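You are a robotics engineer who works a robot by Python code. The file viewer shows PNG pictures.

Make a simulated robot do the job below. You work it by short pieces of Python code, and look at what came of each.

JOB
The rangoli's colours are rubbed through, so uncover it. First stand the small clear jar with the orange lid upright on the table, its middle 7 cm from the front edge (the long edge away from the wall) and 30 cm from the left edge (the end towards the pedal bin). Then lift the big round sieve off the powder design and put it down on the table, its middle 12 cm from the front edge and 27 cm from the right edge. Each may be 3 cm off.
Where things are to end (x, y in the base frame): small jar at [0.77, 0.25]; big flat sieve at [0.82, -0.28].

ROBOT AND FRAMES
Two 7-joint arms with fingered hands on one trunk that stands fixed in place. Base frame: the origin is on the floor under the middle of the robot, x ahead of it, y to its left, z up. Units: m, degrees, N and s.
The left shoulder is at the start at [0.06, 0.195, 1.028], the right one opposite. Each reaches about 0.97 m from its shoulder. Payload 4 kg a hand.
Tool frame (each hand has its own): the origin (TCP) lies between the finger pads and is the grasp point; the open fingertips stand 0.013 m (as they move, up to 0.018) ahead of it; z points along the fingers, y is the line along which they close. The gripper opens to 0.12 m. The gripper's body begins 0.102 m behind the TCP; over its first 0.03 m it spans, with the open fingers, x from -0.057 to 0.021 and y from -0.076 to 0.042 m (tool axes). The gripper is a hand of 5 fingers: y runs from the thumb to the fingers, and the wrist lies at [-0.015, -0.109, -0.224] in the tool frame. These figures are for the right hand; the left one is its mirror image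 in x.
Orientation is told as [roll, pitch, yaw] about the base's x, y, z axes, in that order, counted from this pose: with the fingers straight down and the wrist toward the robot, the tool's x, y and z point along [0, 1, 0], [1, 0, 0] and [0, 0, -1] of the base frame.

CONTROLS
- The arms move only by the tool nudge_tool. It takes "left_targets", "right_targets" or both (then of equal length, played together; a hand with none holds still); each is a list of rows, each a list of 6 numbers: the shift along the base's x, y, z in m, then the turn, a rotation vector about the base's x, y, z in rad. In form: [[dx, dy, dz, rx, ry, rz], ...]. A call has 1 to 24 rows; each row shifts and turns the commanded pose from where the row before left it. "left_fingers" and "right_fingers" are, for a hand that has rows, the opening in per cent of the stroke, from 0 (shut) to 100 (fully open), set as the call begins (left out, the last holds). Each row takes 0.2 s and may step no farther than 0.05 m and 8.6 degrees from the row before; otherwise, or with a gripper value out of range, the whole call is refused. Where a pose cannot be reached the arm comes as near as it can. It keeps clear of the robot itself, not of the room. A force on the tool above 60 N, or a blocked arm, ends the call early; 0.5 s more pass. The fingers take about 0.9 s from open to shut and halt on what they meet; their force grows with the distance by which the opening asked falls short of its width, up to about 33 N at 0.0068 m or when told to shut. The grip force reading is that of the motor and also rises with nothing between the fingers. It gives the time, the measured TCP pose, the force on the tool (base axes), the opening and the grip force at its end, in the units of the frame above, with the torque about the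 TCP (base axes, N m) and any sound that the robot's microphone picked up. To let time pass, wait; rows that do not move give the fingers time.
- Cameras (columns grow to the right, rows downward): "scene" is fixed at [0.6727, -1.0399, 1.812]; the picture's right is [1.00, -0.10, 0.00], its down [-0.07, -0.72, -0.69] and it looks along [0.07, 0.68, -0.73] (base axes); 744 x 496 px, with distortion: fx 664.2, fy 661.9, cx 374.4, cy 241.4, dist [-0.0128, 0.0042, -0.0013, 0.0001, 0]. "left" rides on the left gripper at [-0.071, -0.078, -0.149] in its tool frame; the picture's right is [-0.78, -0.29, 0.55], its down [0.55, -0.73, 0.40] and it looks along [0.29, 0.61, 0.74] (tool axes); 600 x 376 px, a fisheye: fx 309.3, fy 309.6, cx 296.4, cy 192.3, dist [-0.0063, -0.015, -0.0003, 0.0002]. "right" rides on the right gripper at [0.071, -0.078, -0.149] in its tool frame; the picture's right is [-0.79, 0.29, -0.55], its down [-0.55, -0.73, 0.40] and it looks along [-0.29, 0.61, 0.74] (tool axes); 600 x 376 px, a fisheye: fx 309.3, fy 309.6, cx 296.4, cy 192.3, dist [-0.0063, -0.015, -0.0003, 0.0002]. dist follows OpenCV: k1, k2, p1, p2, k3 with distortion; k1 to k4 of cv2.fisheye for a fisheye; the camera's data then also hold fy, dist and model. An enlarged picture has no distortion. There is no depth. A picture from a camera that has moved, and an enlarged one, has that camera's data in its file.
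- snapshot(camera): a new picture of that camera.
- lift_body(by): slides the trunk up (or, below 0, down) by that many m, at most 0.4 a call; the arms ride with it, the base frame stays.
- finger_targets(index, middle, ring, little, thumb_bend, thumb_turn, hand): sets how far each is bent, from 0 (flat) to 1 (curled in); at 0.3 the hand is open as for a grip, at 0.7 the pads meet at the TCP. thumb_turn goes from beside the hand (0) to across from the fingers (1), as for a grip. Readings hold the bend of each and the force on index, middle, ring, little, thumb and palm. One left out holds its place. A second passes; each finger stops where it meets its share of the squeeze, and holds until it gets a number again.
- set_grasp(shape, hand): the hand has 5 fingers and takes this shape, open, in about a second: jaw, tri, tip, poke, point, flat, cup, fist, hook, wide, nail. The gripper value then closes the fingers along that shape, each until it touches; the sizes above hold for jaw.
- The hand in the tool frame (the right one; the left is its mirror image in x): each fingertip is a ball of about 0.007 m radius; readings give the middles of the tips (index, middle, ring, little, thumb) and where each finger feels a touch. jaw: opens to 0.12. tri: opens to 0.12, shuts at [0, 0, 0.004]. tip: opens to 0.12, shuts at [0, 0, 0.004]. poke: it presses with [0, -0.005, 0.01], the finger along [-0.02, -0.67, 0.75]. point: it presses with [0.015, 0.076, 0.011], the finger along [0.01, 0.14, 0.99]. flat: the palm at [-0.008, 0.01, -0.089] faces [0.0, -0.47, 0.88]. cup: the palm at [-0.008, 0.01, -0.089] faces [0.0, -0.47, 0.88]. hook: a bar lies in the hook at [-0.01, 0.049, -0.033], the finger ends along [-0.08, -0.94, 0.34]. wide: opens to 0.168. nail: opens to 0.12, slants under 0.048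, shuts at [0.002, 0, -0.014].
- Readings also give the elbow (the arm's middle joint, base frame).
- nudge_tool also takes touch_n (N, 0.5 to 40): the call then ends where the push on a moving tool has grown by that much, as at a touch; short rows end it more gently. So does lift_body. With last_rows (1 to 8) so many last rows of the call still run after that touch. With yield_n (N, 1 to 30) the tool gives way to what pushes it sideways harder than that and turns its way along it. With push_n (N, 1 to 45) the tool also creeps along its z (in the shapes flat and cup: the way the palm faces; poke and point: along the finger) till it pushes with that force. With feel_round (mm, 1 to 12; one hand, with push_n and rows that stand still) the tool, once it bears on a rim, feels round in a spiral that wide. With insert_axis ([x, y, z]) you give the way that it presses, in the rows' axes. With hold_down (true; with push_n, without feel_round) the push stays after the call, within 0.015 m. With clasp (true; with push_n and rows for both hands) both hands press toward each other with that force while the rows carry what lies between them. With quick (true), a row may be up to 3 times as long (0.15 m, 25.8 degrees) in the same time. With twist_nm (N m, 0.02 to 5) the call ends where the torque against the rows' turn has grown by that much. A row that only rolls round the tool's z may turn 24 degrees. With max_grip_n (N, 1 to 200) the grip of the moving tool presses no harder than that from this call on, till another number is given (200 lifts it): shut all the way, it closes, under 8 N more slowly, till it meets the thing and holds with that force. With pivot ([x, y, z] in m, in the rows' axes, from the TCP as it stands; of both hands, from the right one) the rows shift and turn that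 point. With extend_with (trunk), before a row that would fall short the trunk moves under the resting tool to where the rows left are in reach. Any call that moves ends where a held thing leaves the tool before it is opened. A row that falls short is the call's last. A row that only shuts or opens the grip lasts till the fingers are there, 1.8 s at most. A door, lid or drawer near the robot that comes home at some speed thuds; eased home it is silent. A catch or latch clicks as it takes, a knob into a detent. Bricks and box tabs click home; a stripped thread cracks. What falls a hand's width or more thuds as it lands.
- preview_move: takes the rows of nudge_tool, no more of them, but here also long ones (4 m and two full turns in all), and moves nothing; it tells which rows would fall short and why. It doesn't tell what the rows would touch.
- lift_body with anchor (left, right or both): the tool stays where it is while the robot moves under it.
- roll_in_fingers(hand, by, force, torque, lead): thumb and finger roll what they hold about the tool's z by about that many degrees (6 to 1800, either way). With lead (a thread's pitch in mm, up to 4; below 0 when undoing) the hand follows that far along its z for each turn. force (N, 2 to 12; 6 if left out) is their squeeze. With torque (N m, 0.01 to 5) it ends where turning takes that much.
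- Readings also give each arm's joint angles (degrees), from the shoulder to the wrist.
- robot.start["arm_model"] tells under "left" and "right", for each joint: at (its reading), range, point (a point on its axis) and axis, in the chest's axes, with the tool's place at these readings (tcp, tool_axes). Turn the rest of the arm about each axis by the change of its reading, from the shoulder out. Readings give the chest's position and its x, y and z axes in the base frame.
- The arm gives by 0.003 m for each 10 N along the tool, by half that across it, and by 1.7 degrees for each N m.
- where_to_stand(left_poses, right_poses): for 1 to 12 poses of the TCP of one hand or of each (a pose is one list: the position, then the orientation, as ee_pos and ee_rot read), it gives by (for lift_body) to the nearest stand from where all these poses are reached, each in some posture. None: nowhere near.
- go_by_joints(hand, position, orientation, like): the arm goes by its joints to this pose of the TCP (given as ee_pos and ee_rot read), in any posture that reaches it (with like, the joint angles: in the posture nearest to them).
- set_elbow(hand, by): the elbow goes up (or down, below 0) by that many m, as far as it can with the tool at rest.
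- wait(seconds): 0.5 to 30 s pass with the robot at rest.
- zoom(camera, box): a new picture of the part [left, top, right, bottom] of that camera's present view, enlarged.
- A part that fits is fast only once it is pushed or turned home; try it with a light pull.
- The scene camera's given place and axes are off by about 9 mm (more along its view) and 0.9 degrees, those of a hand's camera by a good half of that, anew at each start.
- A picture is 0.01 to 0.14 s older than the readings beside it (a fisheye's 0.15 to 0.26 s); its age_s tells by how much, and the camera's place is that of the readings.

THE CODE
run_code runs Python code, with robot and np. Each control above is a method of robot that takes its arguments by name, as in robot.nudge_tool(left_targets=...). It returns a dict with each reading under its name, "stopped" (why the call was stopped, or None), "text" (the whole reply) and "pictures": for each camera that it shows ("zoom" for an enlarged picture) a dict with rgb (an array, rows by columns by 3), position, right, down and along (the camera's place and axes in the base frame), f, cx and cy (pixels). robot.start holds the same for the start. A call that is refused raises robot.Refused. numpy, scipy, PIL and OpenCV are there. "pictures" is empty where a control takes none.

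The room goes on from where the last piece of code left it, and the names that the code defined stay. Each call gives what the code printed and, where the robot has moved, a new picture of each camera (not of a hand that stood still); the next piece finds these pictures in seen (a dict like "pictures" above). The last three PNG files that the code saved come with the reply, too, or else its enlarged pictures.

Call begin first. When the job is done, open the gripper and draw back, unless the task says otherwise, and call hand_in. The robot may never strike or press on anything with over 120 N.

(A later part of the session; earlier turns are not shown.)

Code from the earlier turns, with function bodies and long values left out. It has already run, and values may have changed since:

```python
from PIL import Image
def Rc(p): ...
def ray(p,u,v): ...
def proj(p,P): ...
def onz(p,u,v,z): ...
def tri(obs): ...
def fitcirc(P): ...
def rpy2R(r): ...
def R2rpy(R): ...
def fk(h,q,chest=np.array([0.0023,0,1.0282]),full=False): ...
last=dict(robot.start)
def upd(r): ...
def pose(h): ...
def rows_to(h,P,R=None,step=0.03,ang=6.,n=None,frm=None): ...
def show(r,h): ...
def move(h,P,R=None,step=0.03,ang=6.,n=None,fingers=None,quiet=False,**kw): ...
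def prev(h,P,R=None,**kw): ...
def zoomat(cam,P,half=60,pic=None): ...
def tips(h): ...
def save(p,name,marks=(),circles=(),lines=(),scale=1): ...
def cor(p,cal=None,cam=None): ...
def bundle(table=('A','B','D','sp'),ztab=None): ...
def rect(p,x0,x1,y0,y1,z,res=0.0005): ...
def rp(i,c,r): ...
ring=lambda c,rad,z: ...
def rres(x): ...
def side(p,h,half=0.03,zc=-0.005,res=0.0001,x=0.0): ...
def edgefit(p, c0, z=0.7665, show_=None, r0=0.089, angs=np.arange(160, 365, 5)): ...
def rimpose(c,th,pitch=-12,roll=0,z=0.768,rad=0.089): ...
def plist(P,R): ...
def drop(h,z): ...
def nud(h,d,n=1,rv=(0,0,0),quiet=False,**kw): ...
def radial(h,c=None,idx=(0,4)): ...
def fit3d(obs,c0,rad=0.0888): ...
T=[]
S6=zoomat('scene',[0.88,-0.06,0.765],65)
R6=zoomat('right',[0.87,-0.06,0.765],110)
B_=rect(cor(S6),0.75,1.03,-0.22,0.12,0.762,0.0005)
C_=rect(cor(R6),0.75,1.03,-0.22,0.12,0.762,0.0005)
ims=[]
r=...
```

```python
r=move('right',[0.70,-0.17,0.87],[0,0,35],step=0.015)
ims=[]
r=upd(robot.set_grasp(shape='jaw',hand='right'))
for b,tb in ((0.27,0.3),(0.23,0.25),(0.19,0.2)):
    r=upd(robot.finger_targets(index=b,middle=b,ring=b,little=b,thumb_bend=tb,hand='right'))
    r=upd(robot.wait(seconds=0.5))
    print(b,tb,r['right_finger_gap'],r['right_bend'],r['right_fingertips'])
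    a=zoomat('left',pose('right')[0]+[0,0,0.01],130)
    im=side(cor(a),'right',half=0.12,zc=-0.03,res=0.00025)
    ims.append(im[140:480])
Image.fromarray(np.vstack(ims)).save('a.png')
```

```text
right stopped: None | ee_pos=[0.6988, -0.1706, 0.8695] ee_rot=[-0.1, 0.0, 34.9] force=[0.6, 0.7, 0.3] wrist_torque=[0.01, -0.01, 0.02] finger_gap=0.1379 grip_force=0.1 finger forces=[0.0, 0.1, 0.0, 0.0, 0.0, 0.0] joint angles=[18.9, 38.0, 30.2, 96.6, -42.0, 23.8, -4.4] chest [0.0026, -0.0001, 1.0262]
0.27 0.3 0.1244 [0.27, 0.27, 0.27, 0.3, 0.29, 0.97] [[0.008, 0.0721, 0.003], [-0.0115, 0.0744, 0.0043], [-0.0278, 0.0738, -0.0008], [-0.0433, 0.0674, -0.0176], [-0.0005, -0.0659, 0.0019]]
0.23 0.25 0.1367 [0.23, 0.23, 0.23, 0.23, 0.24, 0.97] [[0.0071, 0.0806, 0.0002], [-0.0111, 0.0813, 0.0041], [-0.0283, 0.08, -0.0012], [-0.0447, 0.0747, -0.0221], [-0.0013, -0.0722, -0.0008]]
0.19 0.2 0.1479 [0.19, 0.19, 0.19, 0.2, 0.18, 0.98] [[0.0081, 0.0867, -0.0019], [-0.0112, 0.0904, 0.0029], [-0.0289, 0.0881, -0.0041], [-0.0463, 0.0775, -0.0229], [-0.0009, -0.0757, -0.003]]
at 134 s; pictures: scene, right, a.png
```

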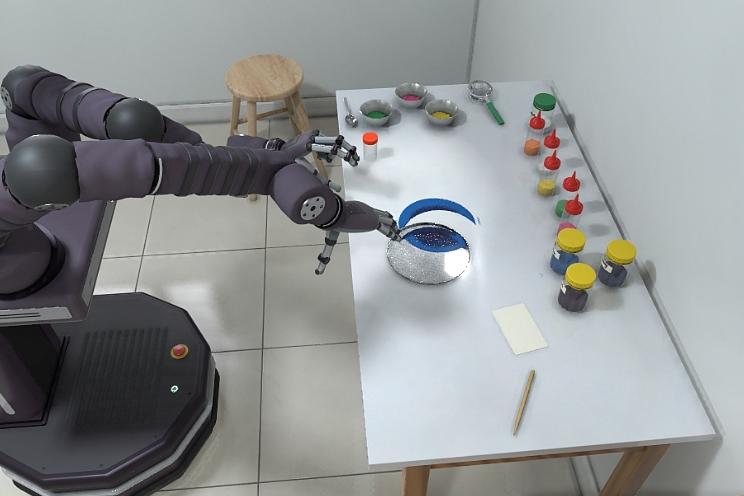

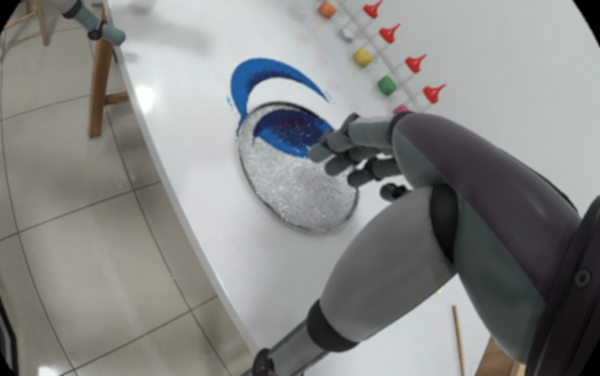

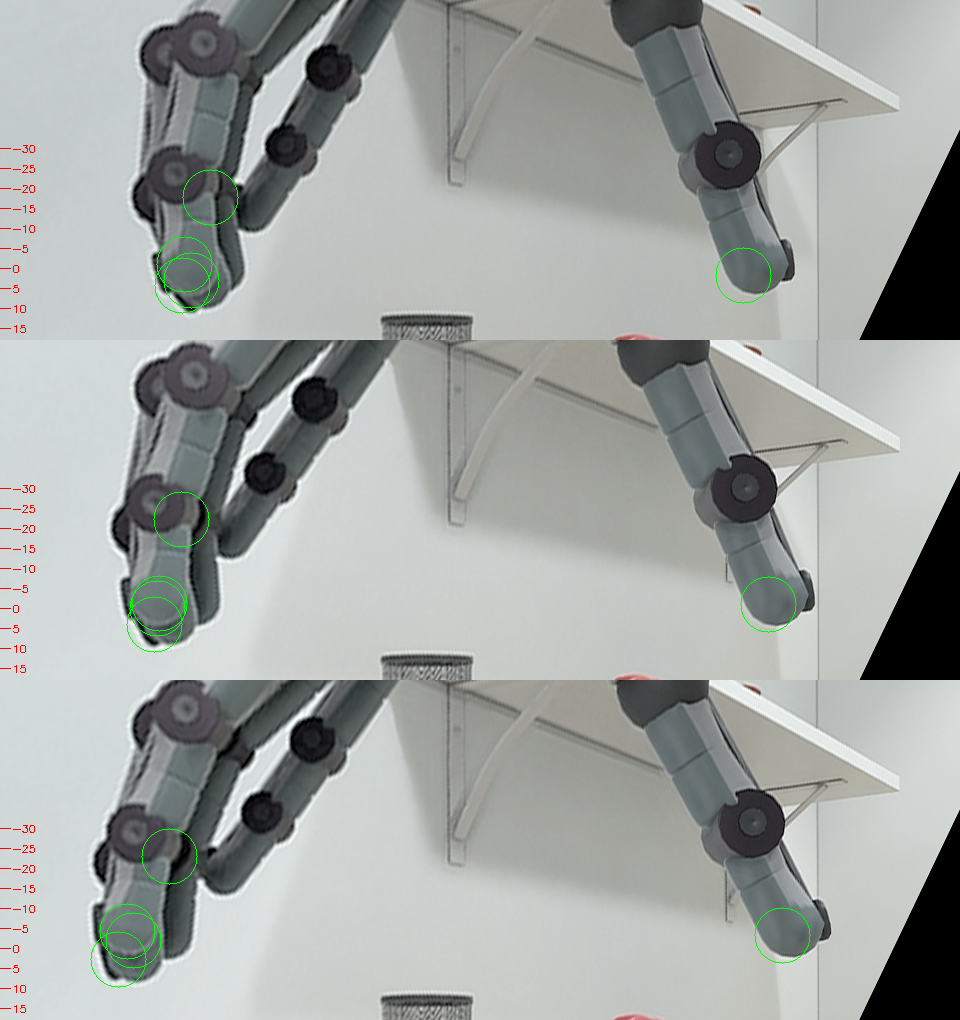

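```python
r=upd(robot.finger_targets(index=0.03,middle=0.14,ring=0.03,little=0.03,thumb_bend=0.26,hand='right'))
r=upd(robot.wait(seconds=0.5));print(r['right_shape'],r['right_bend'],r['right_fingertips'])
a=zoomat('left',pose('right')[0]+[0,0,0.01],150)
Image.fromarray(side(cor(a),'right',half=0.14,zc=-0.03,res=0.0003)).save('a.png')
r=move('right',[0.70,-0.24,0.88],[0,0,5],step=0.015)
R7=zoomat('right',[0.867,-0.087,0.765],90);S7=zoomat('scene',[0.867,-0.087,0.765],50)
for p in (R7,S7,R6,S6): print(edgefit(cor(p),[0.867,-0.087],z=0.7645,angs=np.r_[60:110:5,170:355:5]))
C=np.array([0.867,-0.087])
for p,n in((R7,'b.png'),(S7,'c.png')): save(cor(p),n,lines=[ring(C,0.0888,0.767)])
```

```text
fingers [0.03, 0.14, 0.03, 0.01, 0.28, 0.98] [[0.0108, 0.113, -0.0211], [-0.0114, 0.1019, -0.0005], [-0.0325, 0.1138, -0.0203], [-0.0554, 0.0925, -0.037], [-0.0012, -0.0697, 0.0005]]
right stopped: None | ee_pos=[0.6978, -0.2408, 0.8799] ee_rot=[-0.1, -0.1, 5.3] force=[-0.1, -0.3, -0.1] wrist_torque=[-0.03, 0.01, 0.04] finger_gap=0.1705 grip_force=0.1 finger forces=[0.1, 0.0, 0.0, 0.1, 0.0, 0.0] joint angles=[-4.9, 31.5, -6.5, 103.3, -52.5, 12.3, 37.0] chest [0.0025, -0.0, 1.0259]
(array([ 0.8672, -0.087 ]), np.float64(0.08782050272289514), np.float64(0.0007625567478603105))
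(array([ 0.8675, -0.088 ]), np.float64(0.08867075473447503), np.float64(0.0024492040809931757))
(array([ 0.8653, -0.0889]), np.float64(0.08777580676529967), np.float64(0.0006588257259959695))
(array([ 0.868 , -0.0879]), np.float64(0.0883503833956752), np.float64(0.0019346287390851224))
at 138 s; pictures: scene, right, a.png, b.png, c.png
```

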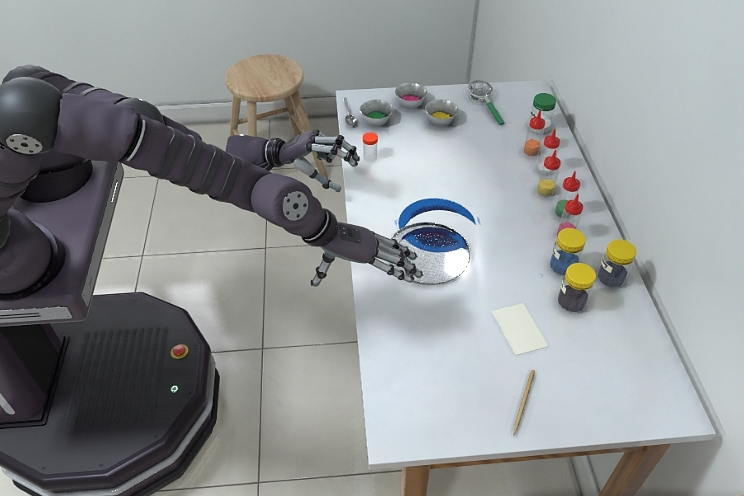

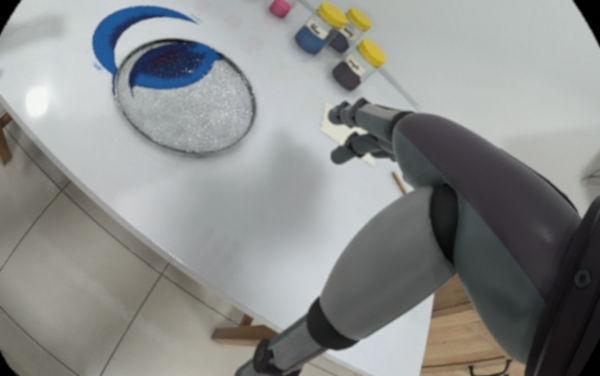

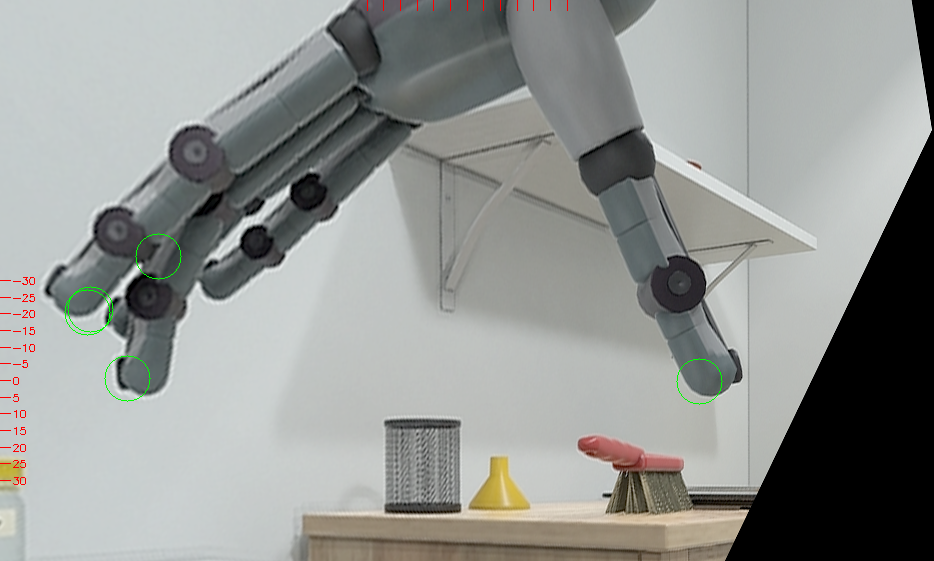

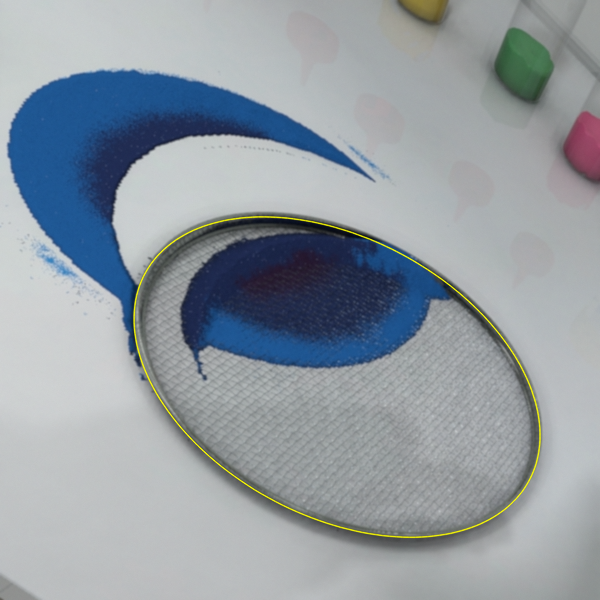

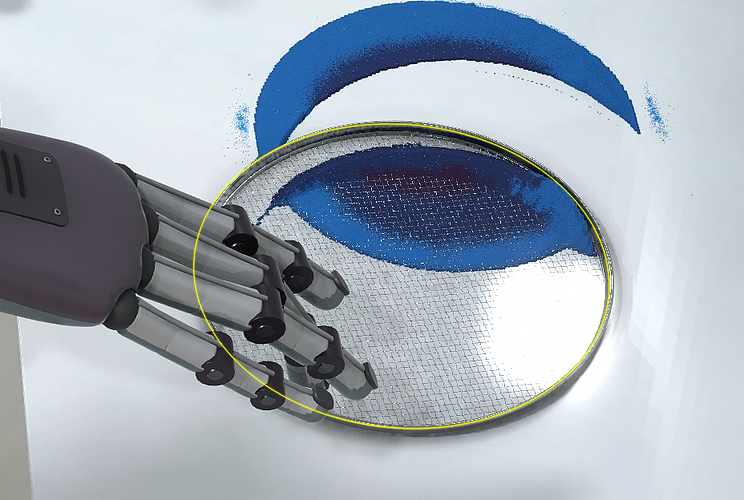

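```python
ft=np.array(last['right_fingertips']);mid=(ft[1]+ft[4])/2
RV=rpy2R([0,0.3,3.0])
def Vpose(off,z): return np.array([C[0],C[1]-off,z])-RV@mid
print(Vpose(0.06,0.80),prev('right',Vpose(0.049,0.768),RV))
r=move('right',Vpose(0.06,0.82),RV,step=0.012)
r=move('right',Vpose(0.06,0.785),RV,step=0.006,touch_n=2)
print(tips('right')[[1,4]],radial('right',idx=(1,4)))
a=zoomat('left',[0.867,-0.12,0.77],90);b=zoomat('right',tips('right')[1]-[0,0,0.01],50);c=zoomat('scene',[0.867,-0.11,0.765],55)
for p,n in((a,'a.png'),(b,'b.png'),(c,'c.png')): save(cor(p),n,lines=[ring(C,0.0888,0.767)],circles=[(x,0.007) for x in tips('right')[[1,4]]])
```

```text
[ 0.851  -0.1419  0.8001] every row is in reach
right fingertips at the last pose, as now bent (base frame): [[0.965, -0.114, 0.787], [0.955, -0.137, 0.768], [0.968, -0.158, 0.787], [0.948, -0.181, 0.805], [0.782, -0.136, 0.768]]
right stopped: None | ee_pos=[0.8523, -0.1405, 0.8199] ee_rot=[0.3, 0.5, 2.8] force=[0.2, -0.2, 0.2] wrist_torque=[0.02, -0.01, 0.0] finger_gap=0.1705 grip_force=0.1 finger forces=[0.0, 0.0, 0.0, 0.1, 0.0, 0.0] joint angles=[-3.8, 64.7, 6.9, 56.0, -49.3, 31.3, 32.1] chest [0.0029, 0.0003, 1.0259]
right stopped: None | ee_pos=[0.8524, -0.142, 0.7849] ee_rot=[-0.2, 0.6, 2.8] force=[1.2, 0.2, -0.5] wrist_torque=[-0.02, 0.01, -0.01] finger_gap=0.1705 grip_force=0.0 finger forces=[0.0, 0.1, 0.0, 0.0, 0.0, 0.0] joint angles=[-3.9, 67.4, 4.4, 56.3, -50.1, 28.0, 34.0] chest [0.003, 0.0003, 1.0259]
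[[ 0.954  -0.1476  0.7843]
 [ 0.7821 -0.1451  0.786 ]] [[0.106  0.7843]
 [0.1029 0.786 ]]
at 144 s; pictures: scene, right, a.png, b.png, c.png
```

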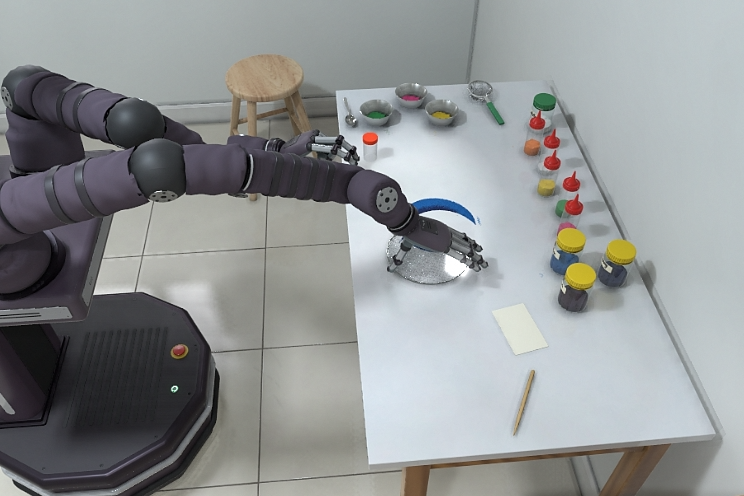

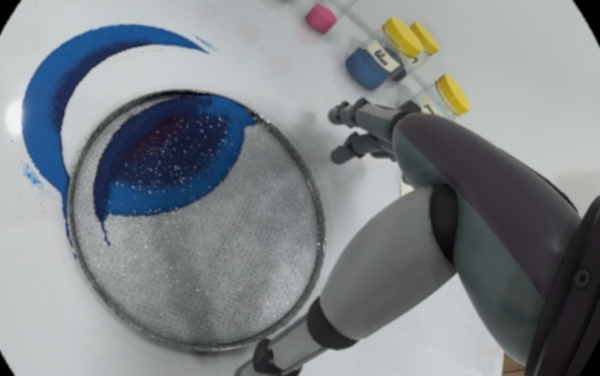

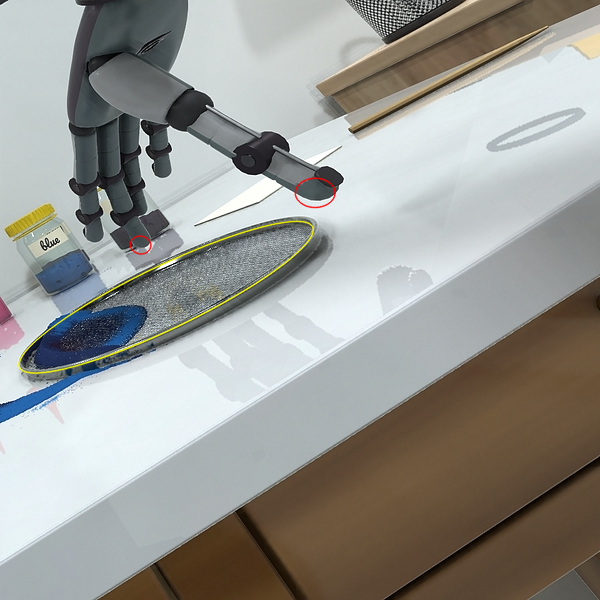

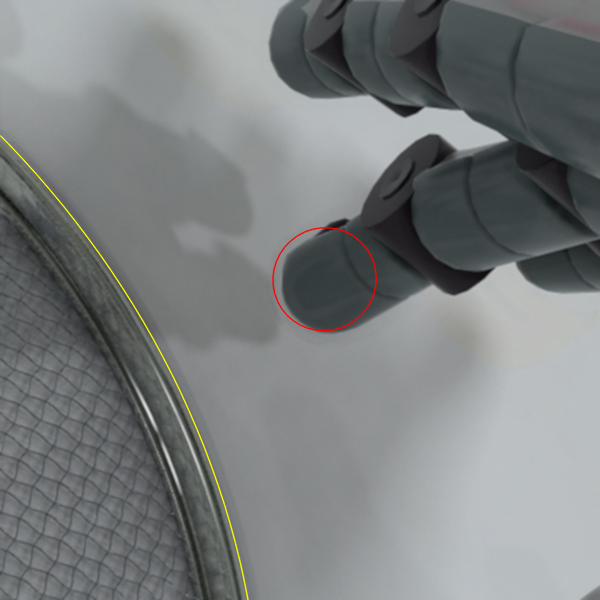

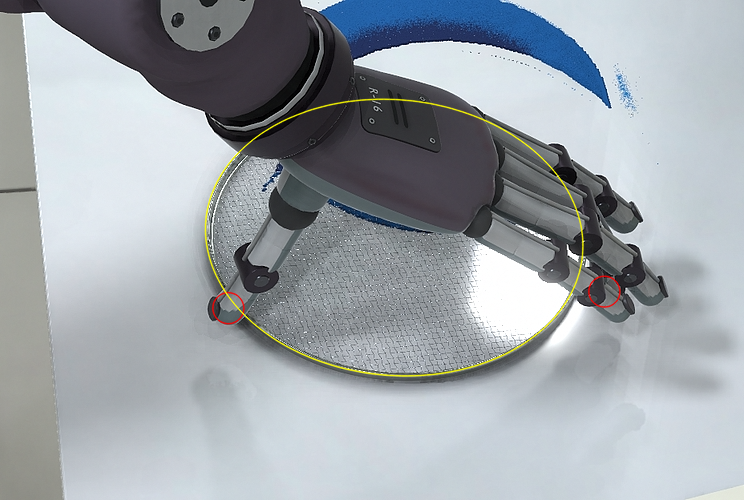

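```python
r=nud('right',[-0.002,-0.001,-0.008],n=4,touch_n=2)
r=nud('right',[0,0,-0.016],n=20,touch_n=2)
r=upd(robot.wait(seconds=0.6));show(r,'right');print(r['right_mean force'],r['right_fingertips'],radial('right',idx=(1,4)))
a=zoomat('left',tips('right')[4],25);a2=zoomat('left',tips('right')[1],20);b=zoomat('right',tips('right')[1],50)
```

```text
right stopped: None | ee_pos=[0.8484, -0.1432, 0.7773] ee_rot=[-0.2, 0.6, 2.9] force=[0.3, 1.0, -0.1] wrist_torque=[0.02, 0.04, 0.01] finger_gap=0.1706 grip_force=0.0 finger forces=[0.1, 0.0, 0.1, 0.1, 0.0, 0.0] joint angles=[-4.0, 67.5, 3.4, 57.4, -50.2, 26.7, 34.8] chest [0.003, 0.0003, 1.0259]
right stopped: stopped in row 17 (right hand): the force on the tool changed by as much as was asked; the commanded pose now lies on the row's line, as far along as the tool got | ee_pos=[0.8498, -0.142, 0.7662] ee_rot=[-0.2, 0.6, 2.8] force=[-0.3, 0.9, 2.2] wrist_torque=[-0.01, -0.04, -0.01] finger_gap=0.1693 grip_force=0.4 finger forces=[0.1, 0.7, 0.0, 0.1, 0.4, 0.0] joint angles=[-3.0, 68.7, 4.5, 57.1, -53.0, 26.3, 36.5] chest [0.0029, 0.0003, 1.0261]
    right_touch [None, [-0.0094, 0.1021, 0.0046], None, None, [-0.0077, -0.0688, 0.0064]]
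right stopped: None | ee_pos=[0.8506, -0.1416, 0.767] ee_rot=[-0.2, 0.4, 2.9] force=[0.4, -0.3, 1.1] wrist_torque=[-0.01, -0.05, 0.07] finger_gap=0.171 grip_force=0.5 finger forces=[0.0, 1.0, 0.0, 0.0, 0.4, 0.1] joint angles=[-3.1, 68.5, 4.3, 57.4, -53.1, 26.0, 36.6] chest [0.0029, 0.0004, 1.0261]
    right_touch [None, [-0.0128, 0.1023, 0.0057], None, None, [-0.002, -0.071, 0.0063]]
[-0.04, 0.3, 1.24] [[0.0108, 0.113, -0.0211], [-0.0119, 0.1018, 0.0], [-0.0325, 0.1138, -0.0203], [-0.0556, 0.0922, -0.0376], [-0.0022, -0.0714, 0.0001]] [[0.1055 0.7663]
 [0.1064 0.7674]]
at 150 s; pictures: scene, right, 309_zoom.png, 311_zoom.png, 313_zoom.png
```

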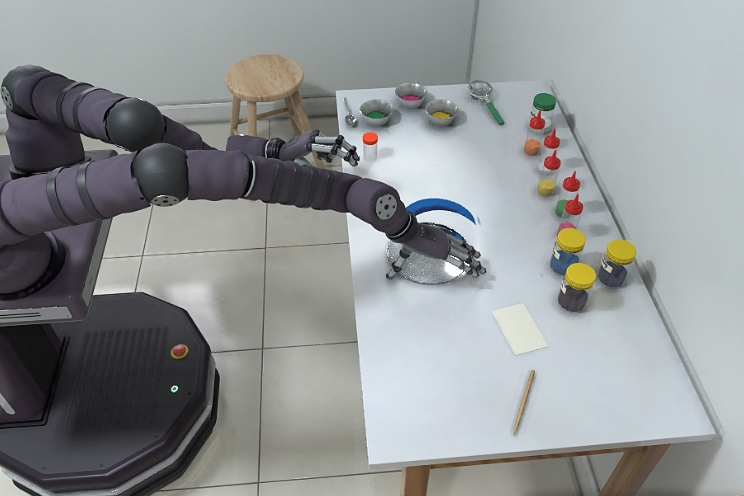

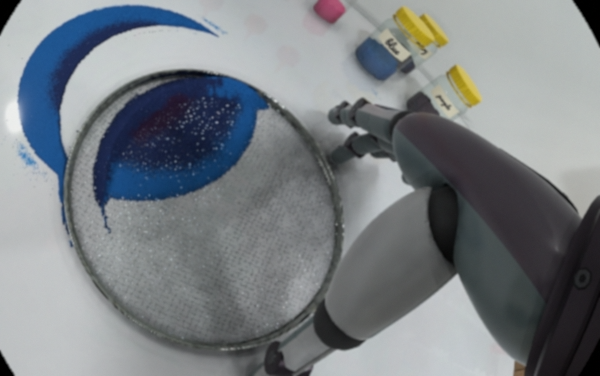

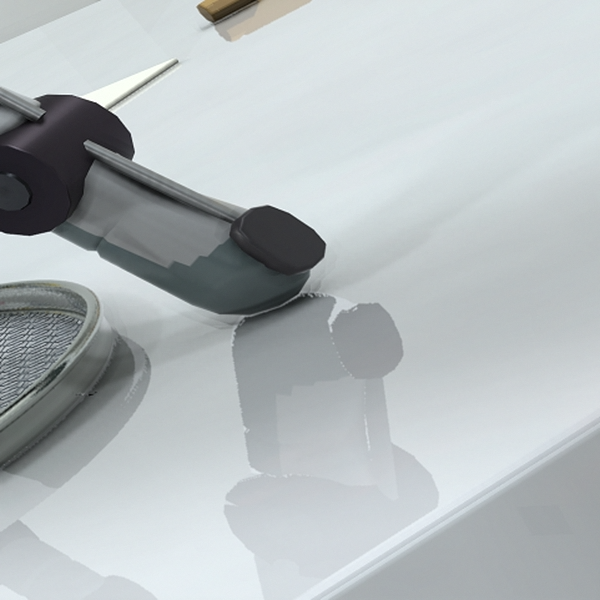

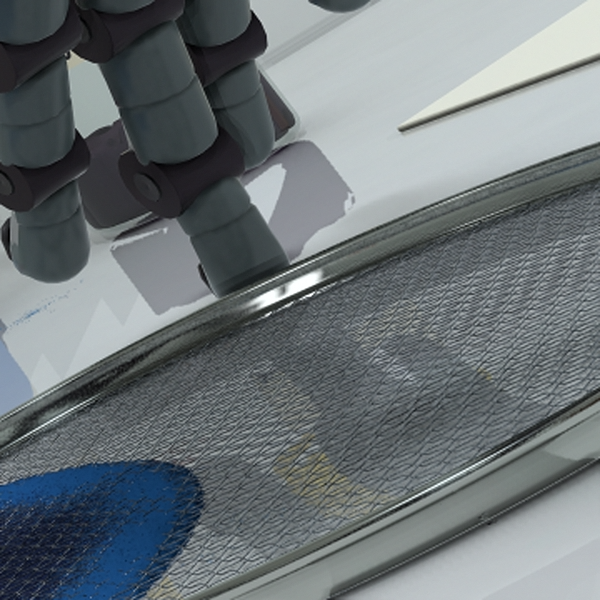

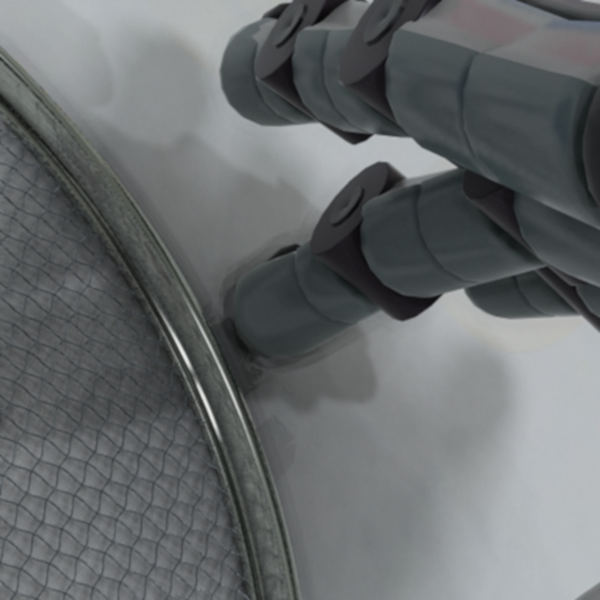

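```python
r=nud('right',[0,0,0.0015],n=2)
r=nud('right',[0,0.011,0],n=8,touch_n=2);print(radial('right',idx=(1,4)),r['right_fingertips'])
a=zoomat('left',tips('right')[4],25);b=zoomat('right',tips('right')[1],50);c=zoomat('scene',tips('right')[4],20)
```

```text
right stopped: stopped in row 2 (right hand): the held thing left the tool; the commanded pose is now the measured one | ee_pos=[0.851, -0.1412, 0.7673] ee_rot=[-0.1, 0.7, 2.8] force=[-0.1, 0.3, 0.0] wrist_torque=[0.01, -0.03, 0.0] finger_gap=0.1704 grip_force=0.1 finger forces=[0.1, 0.4, 0.0, 0.0, 0.2, 0.1] joint angles=[-3.0, 68.7, 4.8, 56.8, -52.9, 26.6, 36.2] chest [0.003, 0.0003, 1.0261]
    right_touch [None, [-0.011, 0.1024, 0.006], None, None, None]
right stopped: None | ee_pos=[0.8505, -0.1291, 0.7674] ee_rot=[-0.2, 0.6, 2.8] force=[0.1, 1.3, 0.8] wrist_torque=[0.03, -0.02, 0.01] finger_gap=0.1701 grip_force=0.2 finger forces=[0.1, 0.4, 0.0, 0.0, 0.1, 0.1] joint angles=[-4.1, 69.2, 4.2, 56.5, -52.9, 26.8, 37.4] chest [0.003, 0.0003, 1.0261]
    right_touch [None, [-0.0105, 0.1022, 0.0062], None, None, None]
[[0.0989 0.7675]
 [0.0985 0.767 ]] [[0.0108, 0.113, -0.0211], [-0.0113, 0.1023, -0.0011], [-0.0325, 0.1138, -0.0203], [-0.0556, 0.0922, -0.0376], [-0.0011, -0.0704, 0.0011]]
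at 153 s; pictures: scene, right, 318_zoom.png, 320_zoom.png, 322_zoom.png
```

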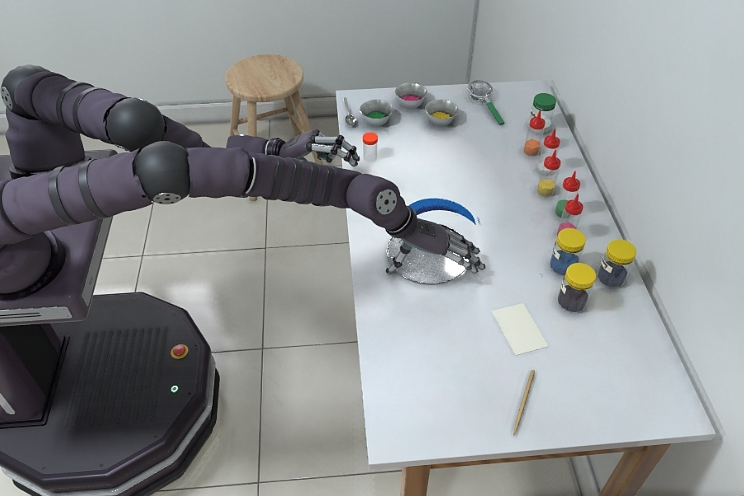

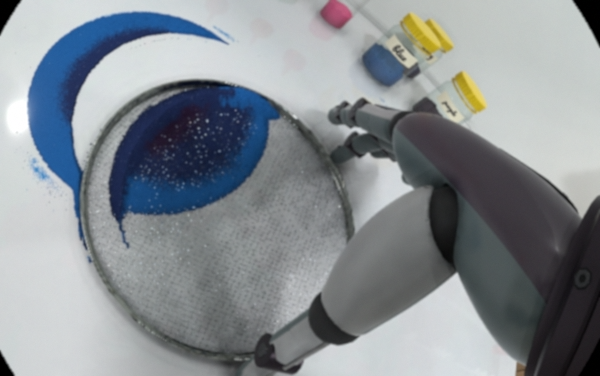

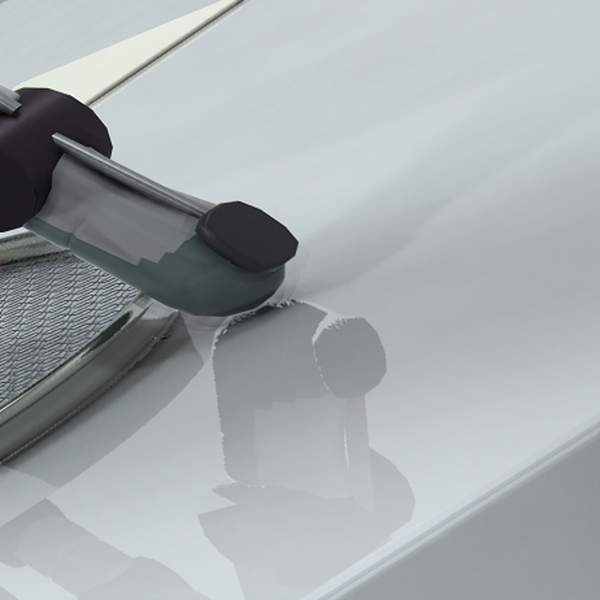

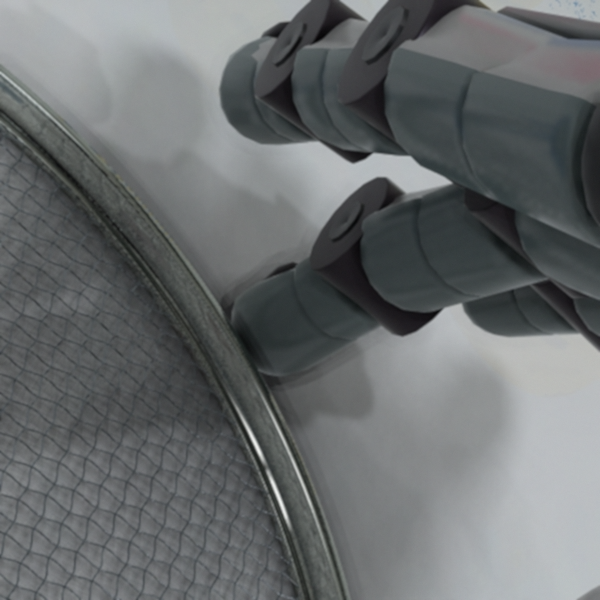

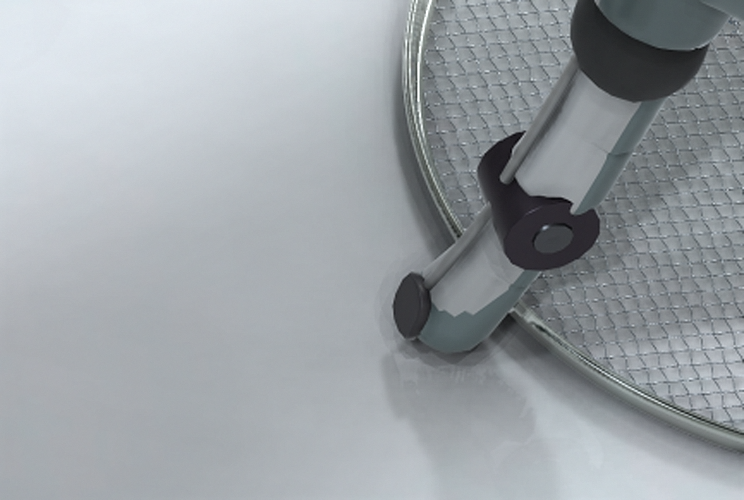

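```python
r=move('left',[0.70,0.10,0.93],[0,-50,-20],step=0.015,ang=4)
r=upd(robot.set_grasp(shape='point',hand='left'));print(r['left_fingertips'],r['left_bend'])
RL=rpy2R([0,-5,-30]);tipL=np.array(r['left_fingertips'][0])
def Lpose(rad,z): return np.array([C[0],C[1]+rad,z])-RL@tipL
print(Lpose(0.105,0.768))
print(prev('left',[0.74,0.09,0.92],RL))
r=move('left',[0.74,0.09,0.92],RL,step=0.015,ang=4)
print(prev('left',Lpose(0.097,0.768),RL))
print(robot.where_to_stand(left_poses=[plist(Lpose(0.097,0.768),RL),plist(Lpose(0.097,0.768)+[-0.047,-0.193,0],RL)])['text'])
```

```text
left stopped: None | ee_pos=[0.7002, 0.1014, 0.9299] ee_rot=[0.0, -50.0, -20.2] force=[0.5, 0.5, -0.5] wrist_torque=[0.05, 0.03, 0.0] finger_gap=0.0846 grip_force=0.0 finger forces=[0.0, 0.1, 0.1, 0.0, 0.0, 0.0] joint angles=[-56.7, 76.4, -67.0, 122.0, -4.3, -77.4, 45.6] chest [0.0039, -0.0004, 1.0276]
[[-0.0138, 0.0768, 0.0035], [0.0098, -0.011, -0.066], [0.0237, -0.0139, -0.0701], [0.0381, -0.0125, -0.073], [-0.0198, 0.048, -0.0313]] [0.24, 0.98, 0.97, 0.96, 0.93, 0.62]
[0.8074 0.0684 0.7648]
every row is in reach
left fingertips at the last pose, as now bent (base frame): [[0.799, 0.041, 0.923], [0.73, 0.108, 0.985], [0.734, 0.122, 0.989], [0.741, 0.133, 0.992], [0.769, 0.051, 0.955]]
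left stopped: None | ee_pos=[0.7406, 0.0911, 0.9209] ee_rot=[0.1, -4.9, -29.9] force=[-0.4, 0.7, -0.7] wrist_torque=[0.0, -0.01, 0.01] finger_gap=0.0 grip_force=0.0 finger forces=[0.0, 0.0, 0.1, 0.0, 0.0, 0.0] joint angles=[-49.1, 68.8, -78.9, 94.1, -80.1, -55.9, 90.4] chest [0.0031, -0.0012, 1.0256]
every row is in reach
left fingertips at the last pose, as now bent (base frame): [[0.864, 0.011, 0.767], [0.796, 0.078, 0.831], [0.801, 0.092, 0.838], [0.807, 0.102, 0.842], [0.833, 0.022, 0.799]]
by: 0.1
at 160 s; pictures: scene, left
```

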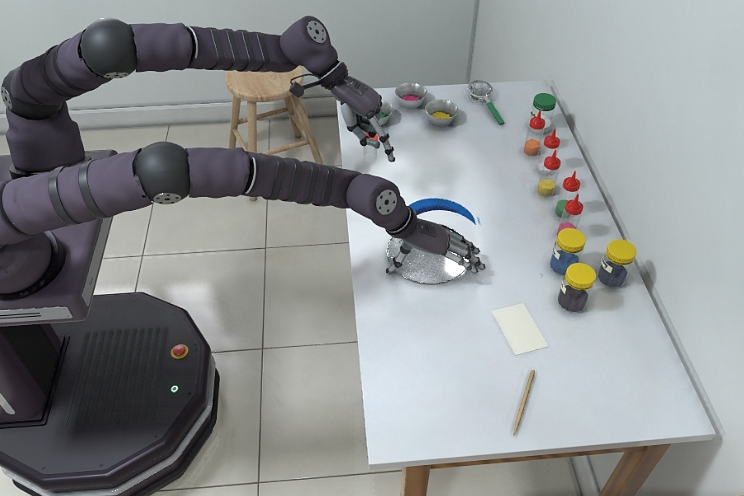

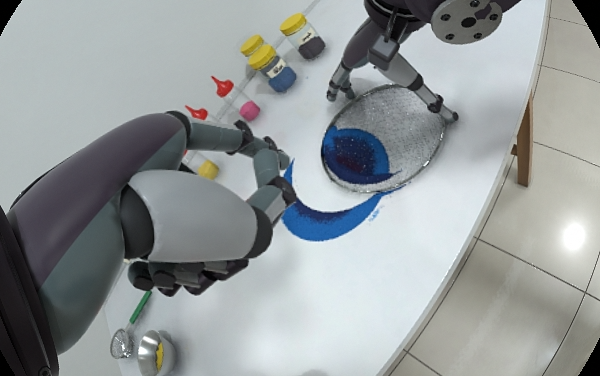

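```python
print(last['left_elbow'],last['right_elbow'])
r=upd(robot.set_elbow(hand='left',by=0.08));show(r,'left');print(r['left_elbow']);show(r,'right')
r=move('left',Lpose(0.107,0.84),RL,step=0.012)
r=move('left',Lpose(0.107,0.795),RL,step=0.006,touch_n=2);print(r['left_elbow'],tips('left')[[0,4]]);show(r,'right')
dl=Lpose(0.096,0.768)-pose('left')[0]
mk=lambda d,n:[list(map(float,np.r_[np.array(d)/n,0,0,0]))]*n
Lr=mk(dl,1)+mk([0,0,0.03],1)+mk([-0.047,-0.193,0],8)+mk([0,0,-0.03],1)
Rr_=mk([0,0,0],1)+mk([0,0,0.03],1)+mk([-0.047,-0.193,0],8)+mk([0,0,-0.03],1)
print(robot.preview_move(left_targets=Lr,right_targets=Rr_)['text'])
b=zoomat('right',[0.867,0.015,0.775],55)
```

```text
[0.3041, 0.0232, 1.218] [0.4012, -0.1995, 1.1221]
left stopped: None | ee_pos=[0.7403, 0.0916, 0.9204] ee_rot=[0.1, -4.9, -29.9] force=[0.2, -0.6, 0.2] wrist_torque=[0.02, 0.02, 0.02] finger_gap=0.0 grip_force=0.0 finger forces=[0.0, 0.0, 0.0, 0.1, 0.1, 0.1] joint angles=[-37.3, 47.6, -50.4, 94.1, -102.8, -32.6, 91.0] chest [0.003, -0.0009, 1.0255]
[0.2972, 0.1328, 1.2822]
right stopped: None | ee_pos=[0.8504, -0.129, 0.7672] ee_rot=[-0.2, 0.7, 2.8] force=[-0.7, -1.0, -0.1] wrist_torque=[-0.01, 0.0, -0.01] finger_gap=0.1701 grip_force=0.3 finger forces=[0.1, 0.2, 0.0, 0.0, 0.1, 0.0] joint angles=[-4.1, 69.1, 4.3, 56.5, -52.9, 26.8, 37.3] chest [0.003, -0.0009, 1.0255]
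left stopped: None | ee_pos=[0.8058, 0.07, 0.8355] ee_rot=[0.0, -4.9, -29.9] force=[-0.1, 0.6, -0.1] wrist_torque=[-0.03, -0.01, -0.01] finger_gap=0.0 grip_force=0.0 finger forces=[0.0, 0.1, 0.0, 0.0, 0.1, 0.0] joint angles=[-27.5, 63.3, -45.1, 76.9, -97.9, -32.6, 92.6] chest [0.0033, -0.001, 1.0255]
left stopped: None | ee_pos=[0.808, 0.0706, 0.7916] ee_rot=[0.1, -4.9, -29.9] force=[-0.3, -0.5, -0.2] wrist_torque=[0.01, -0.01, -0.02] finger_gap=0.0 grip_force=0.0 finger forces=[0.0, 0.1, 0.0, 0.0, 0.0, 0.0] joint angles=[-24.7, 66.5, -41.5, 76.2, -92.9, -29.8, 86.5] chest [0.0034, -0.001, 1.0255]
[0.3722, 0.1229, 1.1747] [[0.8665 0.0205 0.7934]
 [0.8349 0.0321 0.8265]]
right stopped: None | ee_pos=[0.8505, -0.129, 0.7672] ee_rot=[-0.2, 0.7, 2.8] force=[0.3, -0.4, 0.8] wrist_torque=[0.02, 0.04, 0.01] finger_gap=0.1701 grip_force=0.2 finger forces=[0.1, 0.3, 0.1, 0.0, 0.1, 0.0] joint angles=[-4.1, 69.1, 4.2, 56.6, -52.9, 26.8, 37.3] chest [0.0034, -0.001, 1.0255]
every row is in reach
left fingertips at the last pose, as now bent (base frame): [[0.818, -0.183, 0.768], [0.75, -0.116, 0.832], [0.755, -0.103, 0.839], [0.762, -0.093, 0.843], [0.787, -0.172, 0.8]]
right fingertips at the last pose, as now bent (base frame): [[0.915, -0.308, 0.786], [0.905, -0.33, 0.767], [0.918, -0.352, 0.787], [0.898, -0.375, 0.803], [0.733, -0.329, 0.767]]
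at 166 s; pictures: scene, left, 336_zoom.png
```

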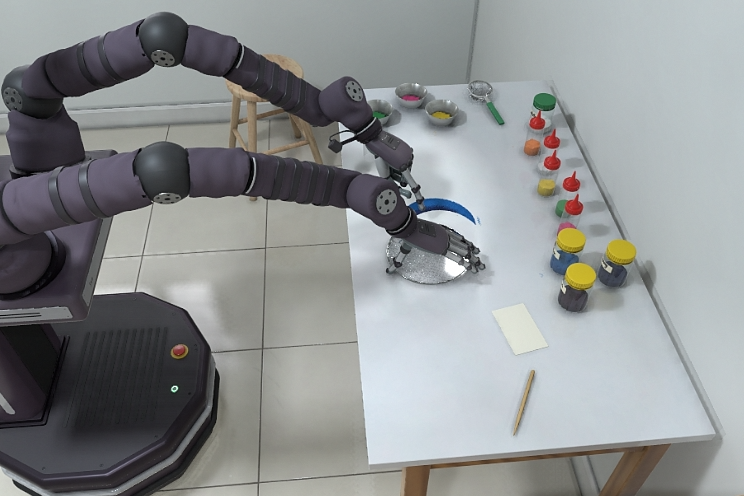

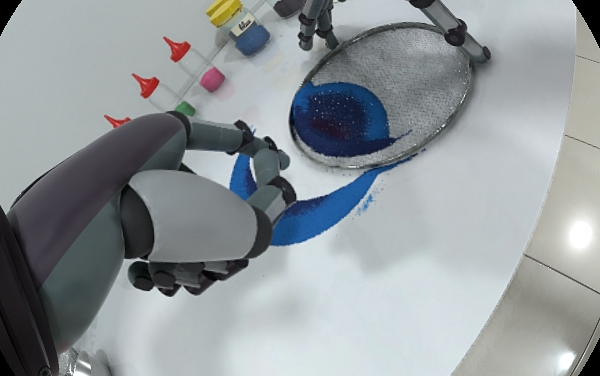

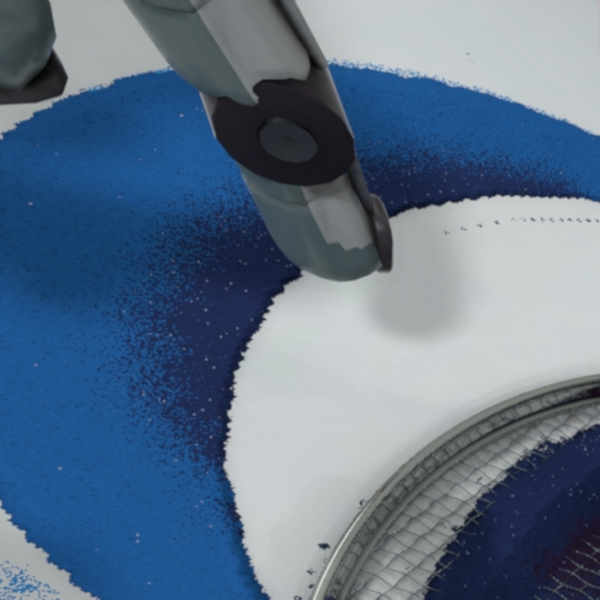

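```python
r=nud('left',[0,-0.005,-0.014],n=5,touch_n=2);print(tips('left')[0])
r=nud('left',[0,0,-0.018],n=22,touch_n=1.5)
r=upd(robot.wait(seconds=0.6));show(r,'left');print(r['left_mean force'],radial('left',idx=(0,)),tips('left')[0]);show(r,'right')
b=zoomat('right',[0.867,0.008,0.768],35);a=zoomat('left',[0.867,0.008,0.768],45)
```

```text
left stopped: None | ee_pos=[0.8078, 0.0673, 0.779] ee_rot=[0.1, -5.0, -29.9] force=[-0.5, 0.4, 0.0] wrist_torque=[0.0, 0.01, -0.01] finger_gap=0.0 grip_force=0.0 finger forces=[0.1, 0.1, 0.1, 0.0, 0.0, 0.0] joint angles=[-24.2, 67.6, -40.1, 76.0, -90.9, -28.5, 84.3] chest [0.0034, -0.001, 1.0255]
[0.8663 0.0172 0.781 ]
left stopped: stopped in row 22 (left hand): the force on the tool changed by as much as was asked; the commanded pose now lies on the row's line, as far along as the tool got | ee_pos=[0.8081, 0.0657, 0.7637] ee_rot=[-0.1, -5.2, -29.7] force=[-0.2, -0.8, -0.2] wrist_torque=[-0.06, 0.0, -0.01] finger_gap=0.1144 grip_force=0.0 finger forces=[0.8, 0.0, 0.0, 0.1, 0.0, 0.0] joint angles=[-23.3, 68.8, -38.8, 75.8, -88.7, -27.6, 81.7] chest [0.0033, -0.001, 1.0255]
    left_touch [[-0.0141, 0.075, 0.0102], None, None, None, None]
left stopped: None | ee_pos=[0.8081, 0.0656, 0.764] ee_rot=[0.0, -5.2, -29.7] force=[-0.3, 0.0, 1.0] wrist_torque=[-0.05, -0.03, 0.0] finger_gap=0.0 grip_force=0.0 finger forces=[1.3, 0.1, 0.0, 0.1, 0.1, 0.0] joint angles=[-23.3, 68.8, -38.8, 75.7, -88.7, -27.6, 81.7] chest [0.0032, -0.001, 1.0255]
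    left_touch [[-0.0139, 0.0749, 0.0103], None, None, None, None]
[0.12, 0.4, 0.68] [[0.1032 0.7653]] [0.866  0.0162 0.7653]
right stopped: None | ee_pos=[0.8504, -0.129, 0.7673] ee_rot=[-0.2, 0.7, 2.8] force=[-0.9, 0.4, -0.5] wrist_torque=[0.01, 0.0, 0.01] finger_gap=0.1701 grip_force=0.1 finger forces=[0.0, 0.0, 0.0, 0.1, 0.1, 0.0] joint angles=[-4.1, 69.1, 4.2, 56.6, -52.9, 26.8, 37.3] chest [0.0032, -0.001, 1.0255]
    left_touch [[-0.0139, 0.0749, 0.0103], None, None, None, None]
at 173 s; pictures: scene, left, 342_zoom.png, 344_zoom.png
```

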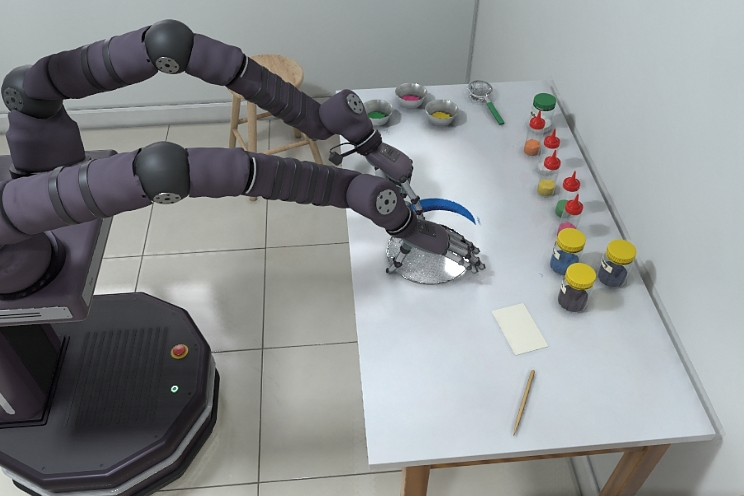

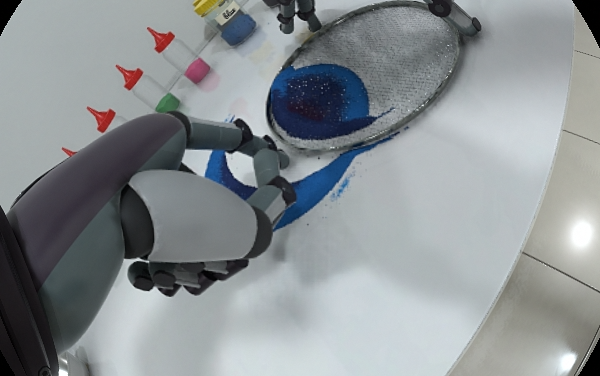

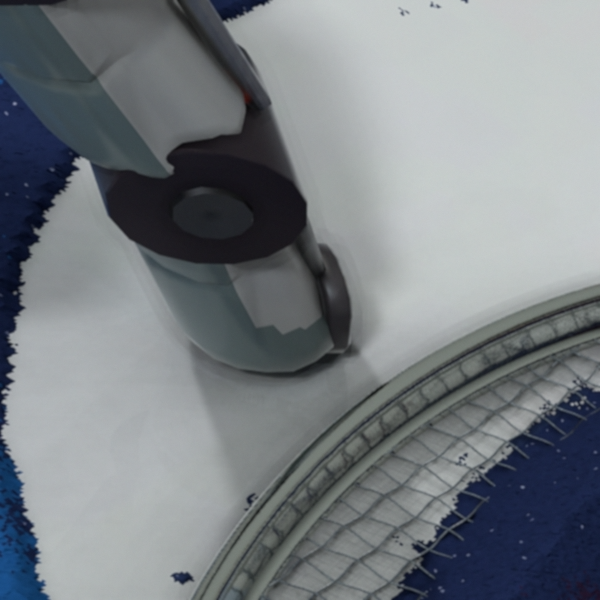

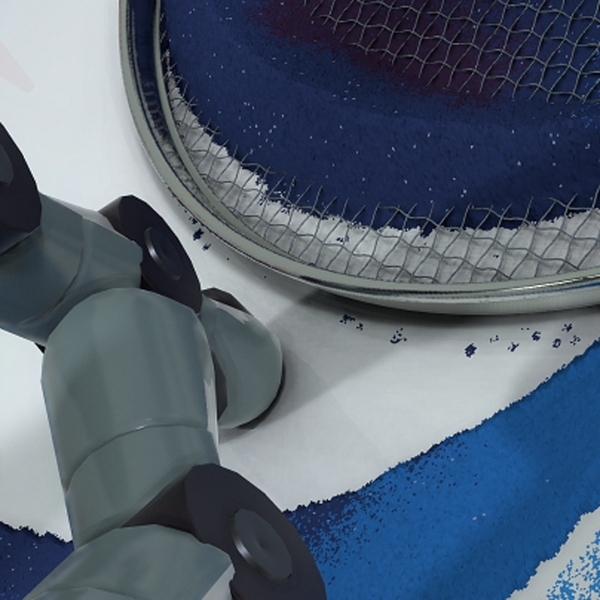

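```python
r=nud('left',[0,0,0.0005],n=1,quiet=True)
r=nud('left',[0,-0.0055,0],n=6,touch_n=2);print(radial('left',idx=(0,)),tips('left')[0])
r=nud('right',[0,0,0],n=1,max_grip_n=4,quiet=True)
def both(r):
    for h,ix in(('left',(0,)),('right',(1,4))):
        print(h,r[h+'_ee_pos'],r[h+'_ee_rot'],'F',r.get(h+'_mean force',r[h+'_force']),'ff',[r[h+'_finger forces'][i] for i in ix],'tips',[r[h+'_fingertips'][i] for i in ix],'touch',[(r.get(h+'_touch') or [None]*5)[i] for i in ix],'base',tips(h)[list(ix)].tolist().__repr__()[:0],np.round(tips(h)[list(ix)],4).tolist())
    print('stopped',r['stopped'],r['right_bend'],'t',r['t'])
r=upd(robot.finger_targets(middle=0.16,thumb_bend=0.30,hand='right'));both(r)
r=upd(robot.wait(seconds=0.6));both(r)
```

```text
left stopped: None | ee_pos=[0.8078, 0.0607, 0.7631] ee_rot=[0.0, -5.1, -29.8] force=[-0.9, 2.0, 1.6] wrist_torque=[-0.12, -0.11, 0.01] finger_gap=0.114 grip_force=0.2 finger forces=[1.6, 0.0, 0.0, 0.1, 0.0, 0.0] joint angles=[-23.6, 68.9, -38.6, 75.6, -88.6, -27.2, 82.1] chest [0.0031, -0.0009, 1.0255]
    left_touch [[-0.0153, 0.0734, 0.0099], None, None, None, None]
[[0.0973 0.7657]] [0.8647 0.0102 0.7657]
left [0.8076, 0.0602, 0.763] [0.0, -5.0, -29.8] F [0.41, -0.21, 0.43] ff [0.6] tips [[-0.0138, 0.0741, 0.0041]] touch [[-0.0135, 0.0738, 0.0104]] base  [[0.8651, 0.0114, 0.7654]]
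right [0.8501, -0.1311, 0.7675] [-0.2, 0.6, 2.9] F [0.02, -0.16, 1.57] ff [1.0, 1.8] tips [[-0.0117, 0.0992, 0.0001], [0.0013, -0.0662, 0.0015]] touch [[-0.0112, 0.099, 0.0054], [0.0021, -0.0645, 0.0061]] base  [[0.9498, -0.1378, 0.7664], [0.7839, -0.1332, 0.7667]]
stopped None [0.0, 0.15, 0.03, 0.03, 0.32, 0.98] t 177.6
left [0.8076, 0.0603, 0.7634] [0.0, -5.0, -29.8] F [0.43, 0.15, 0.91] ff [1.8] tips [[-0.0138, 0.0738, 0.0052]] touch [[-0.0147, 0.0735, 0.0111]] base  [[0.8649, 0.0116, 0.7647]]
right [0.85, -0.1309, 0.7675] [-0.3, 0.7, 3.0] F [0.39, -0.23, 2.76] ff [1.0, 1.7] tips [[-0.0117, 0.0992, 0.0001], [0.0013, -0.0662, 0.0015]] touch [[-0.011, 0.0987, 0.0053], [0.0018, -0.0648, 0.0072]] base  [[0.9497, -0.1374, 0.7662], [0.7838, -0.1331, 0.7668]]
stopped None [0.0, 0.15, 0.03, 0.03, 0.32, 0.98] t 178.2
at 178 s; pictures: scene, left
```

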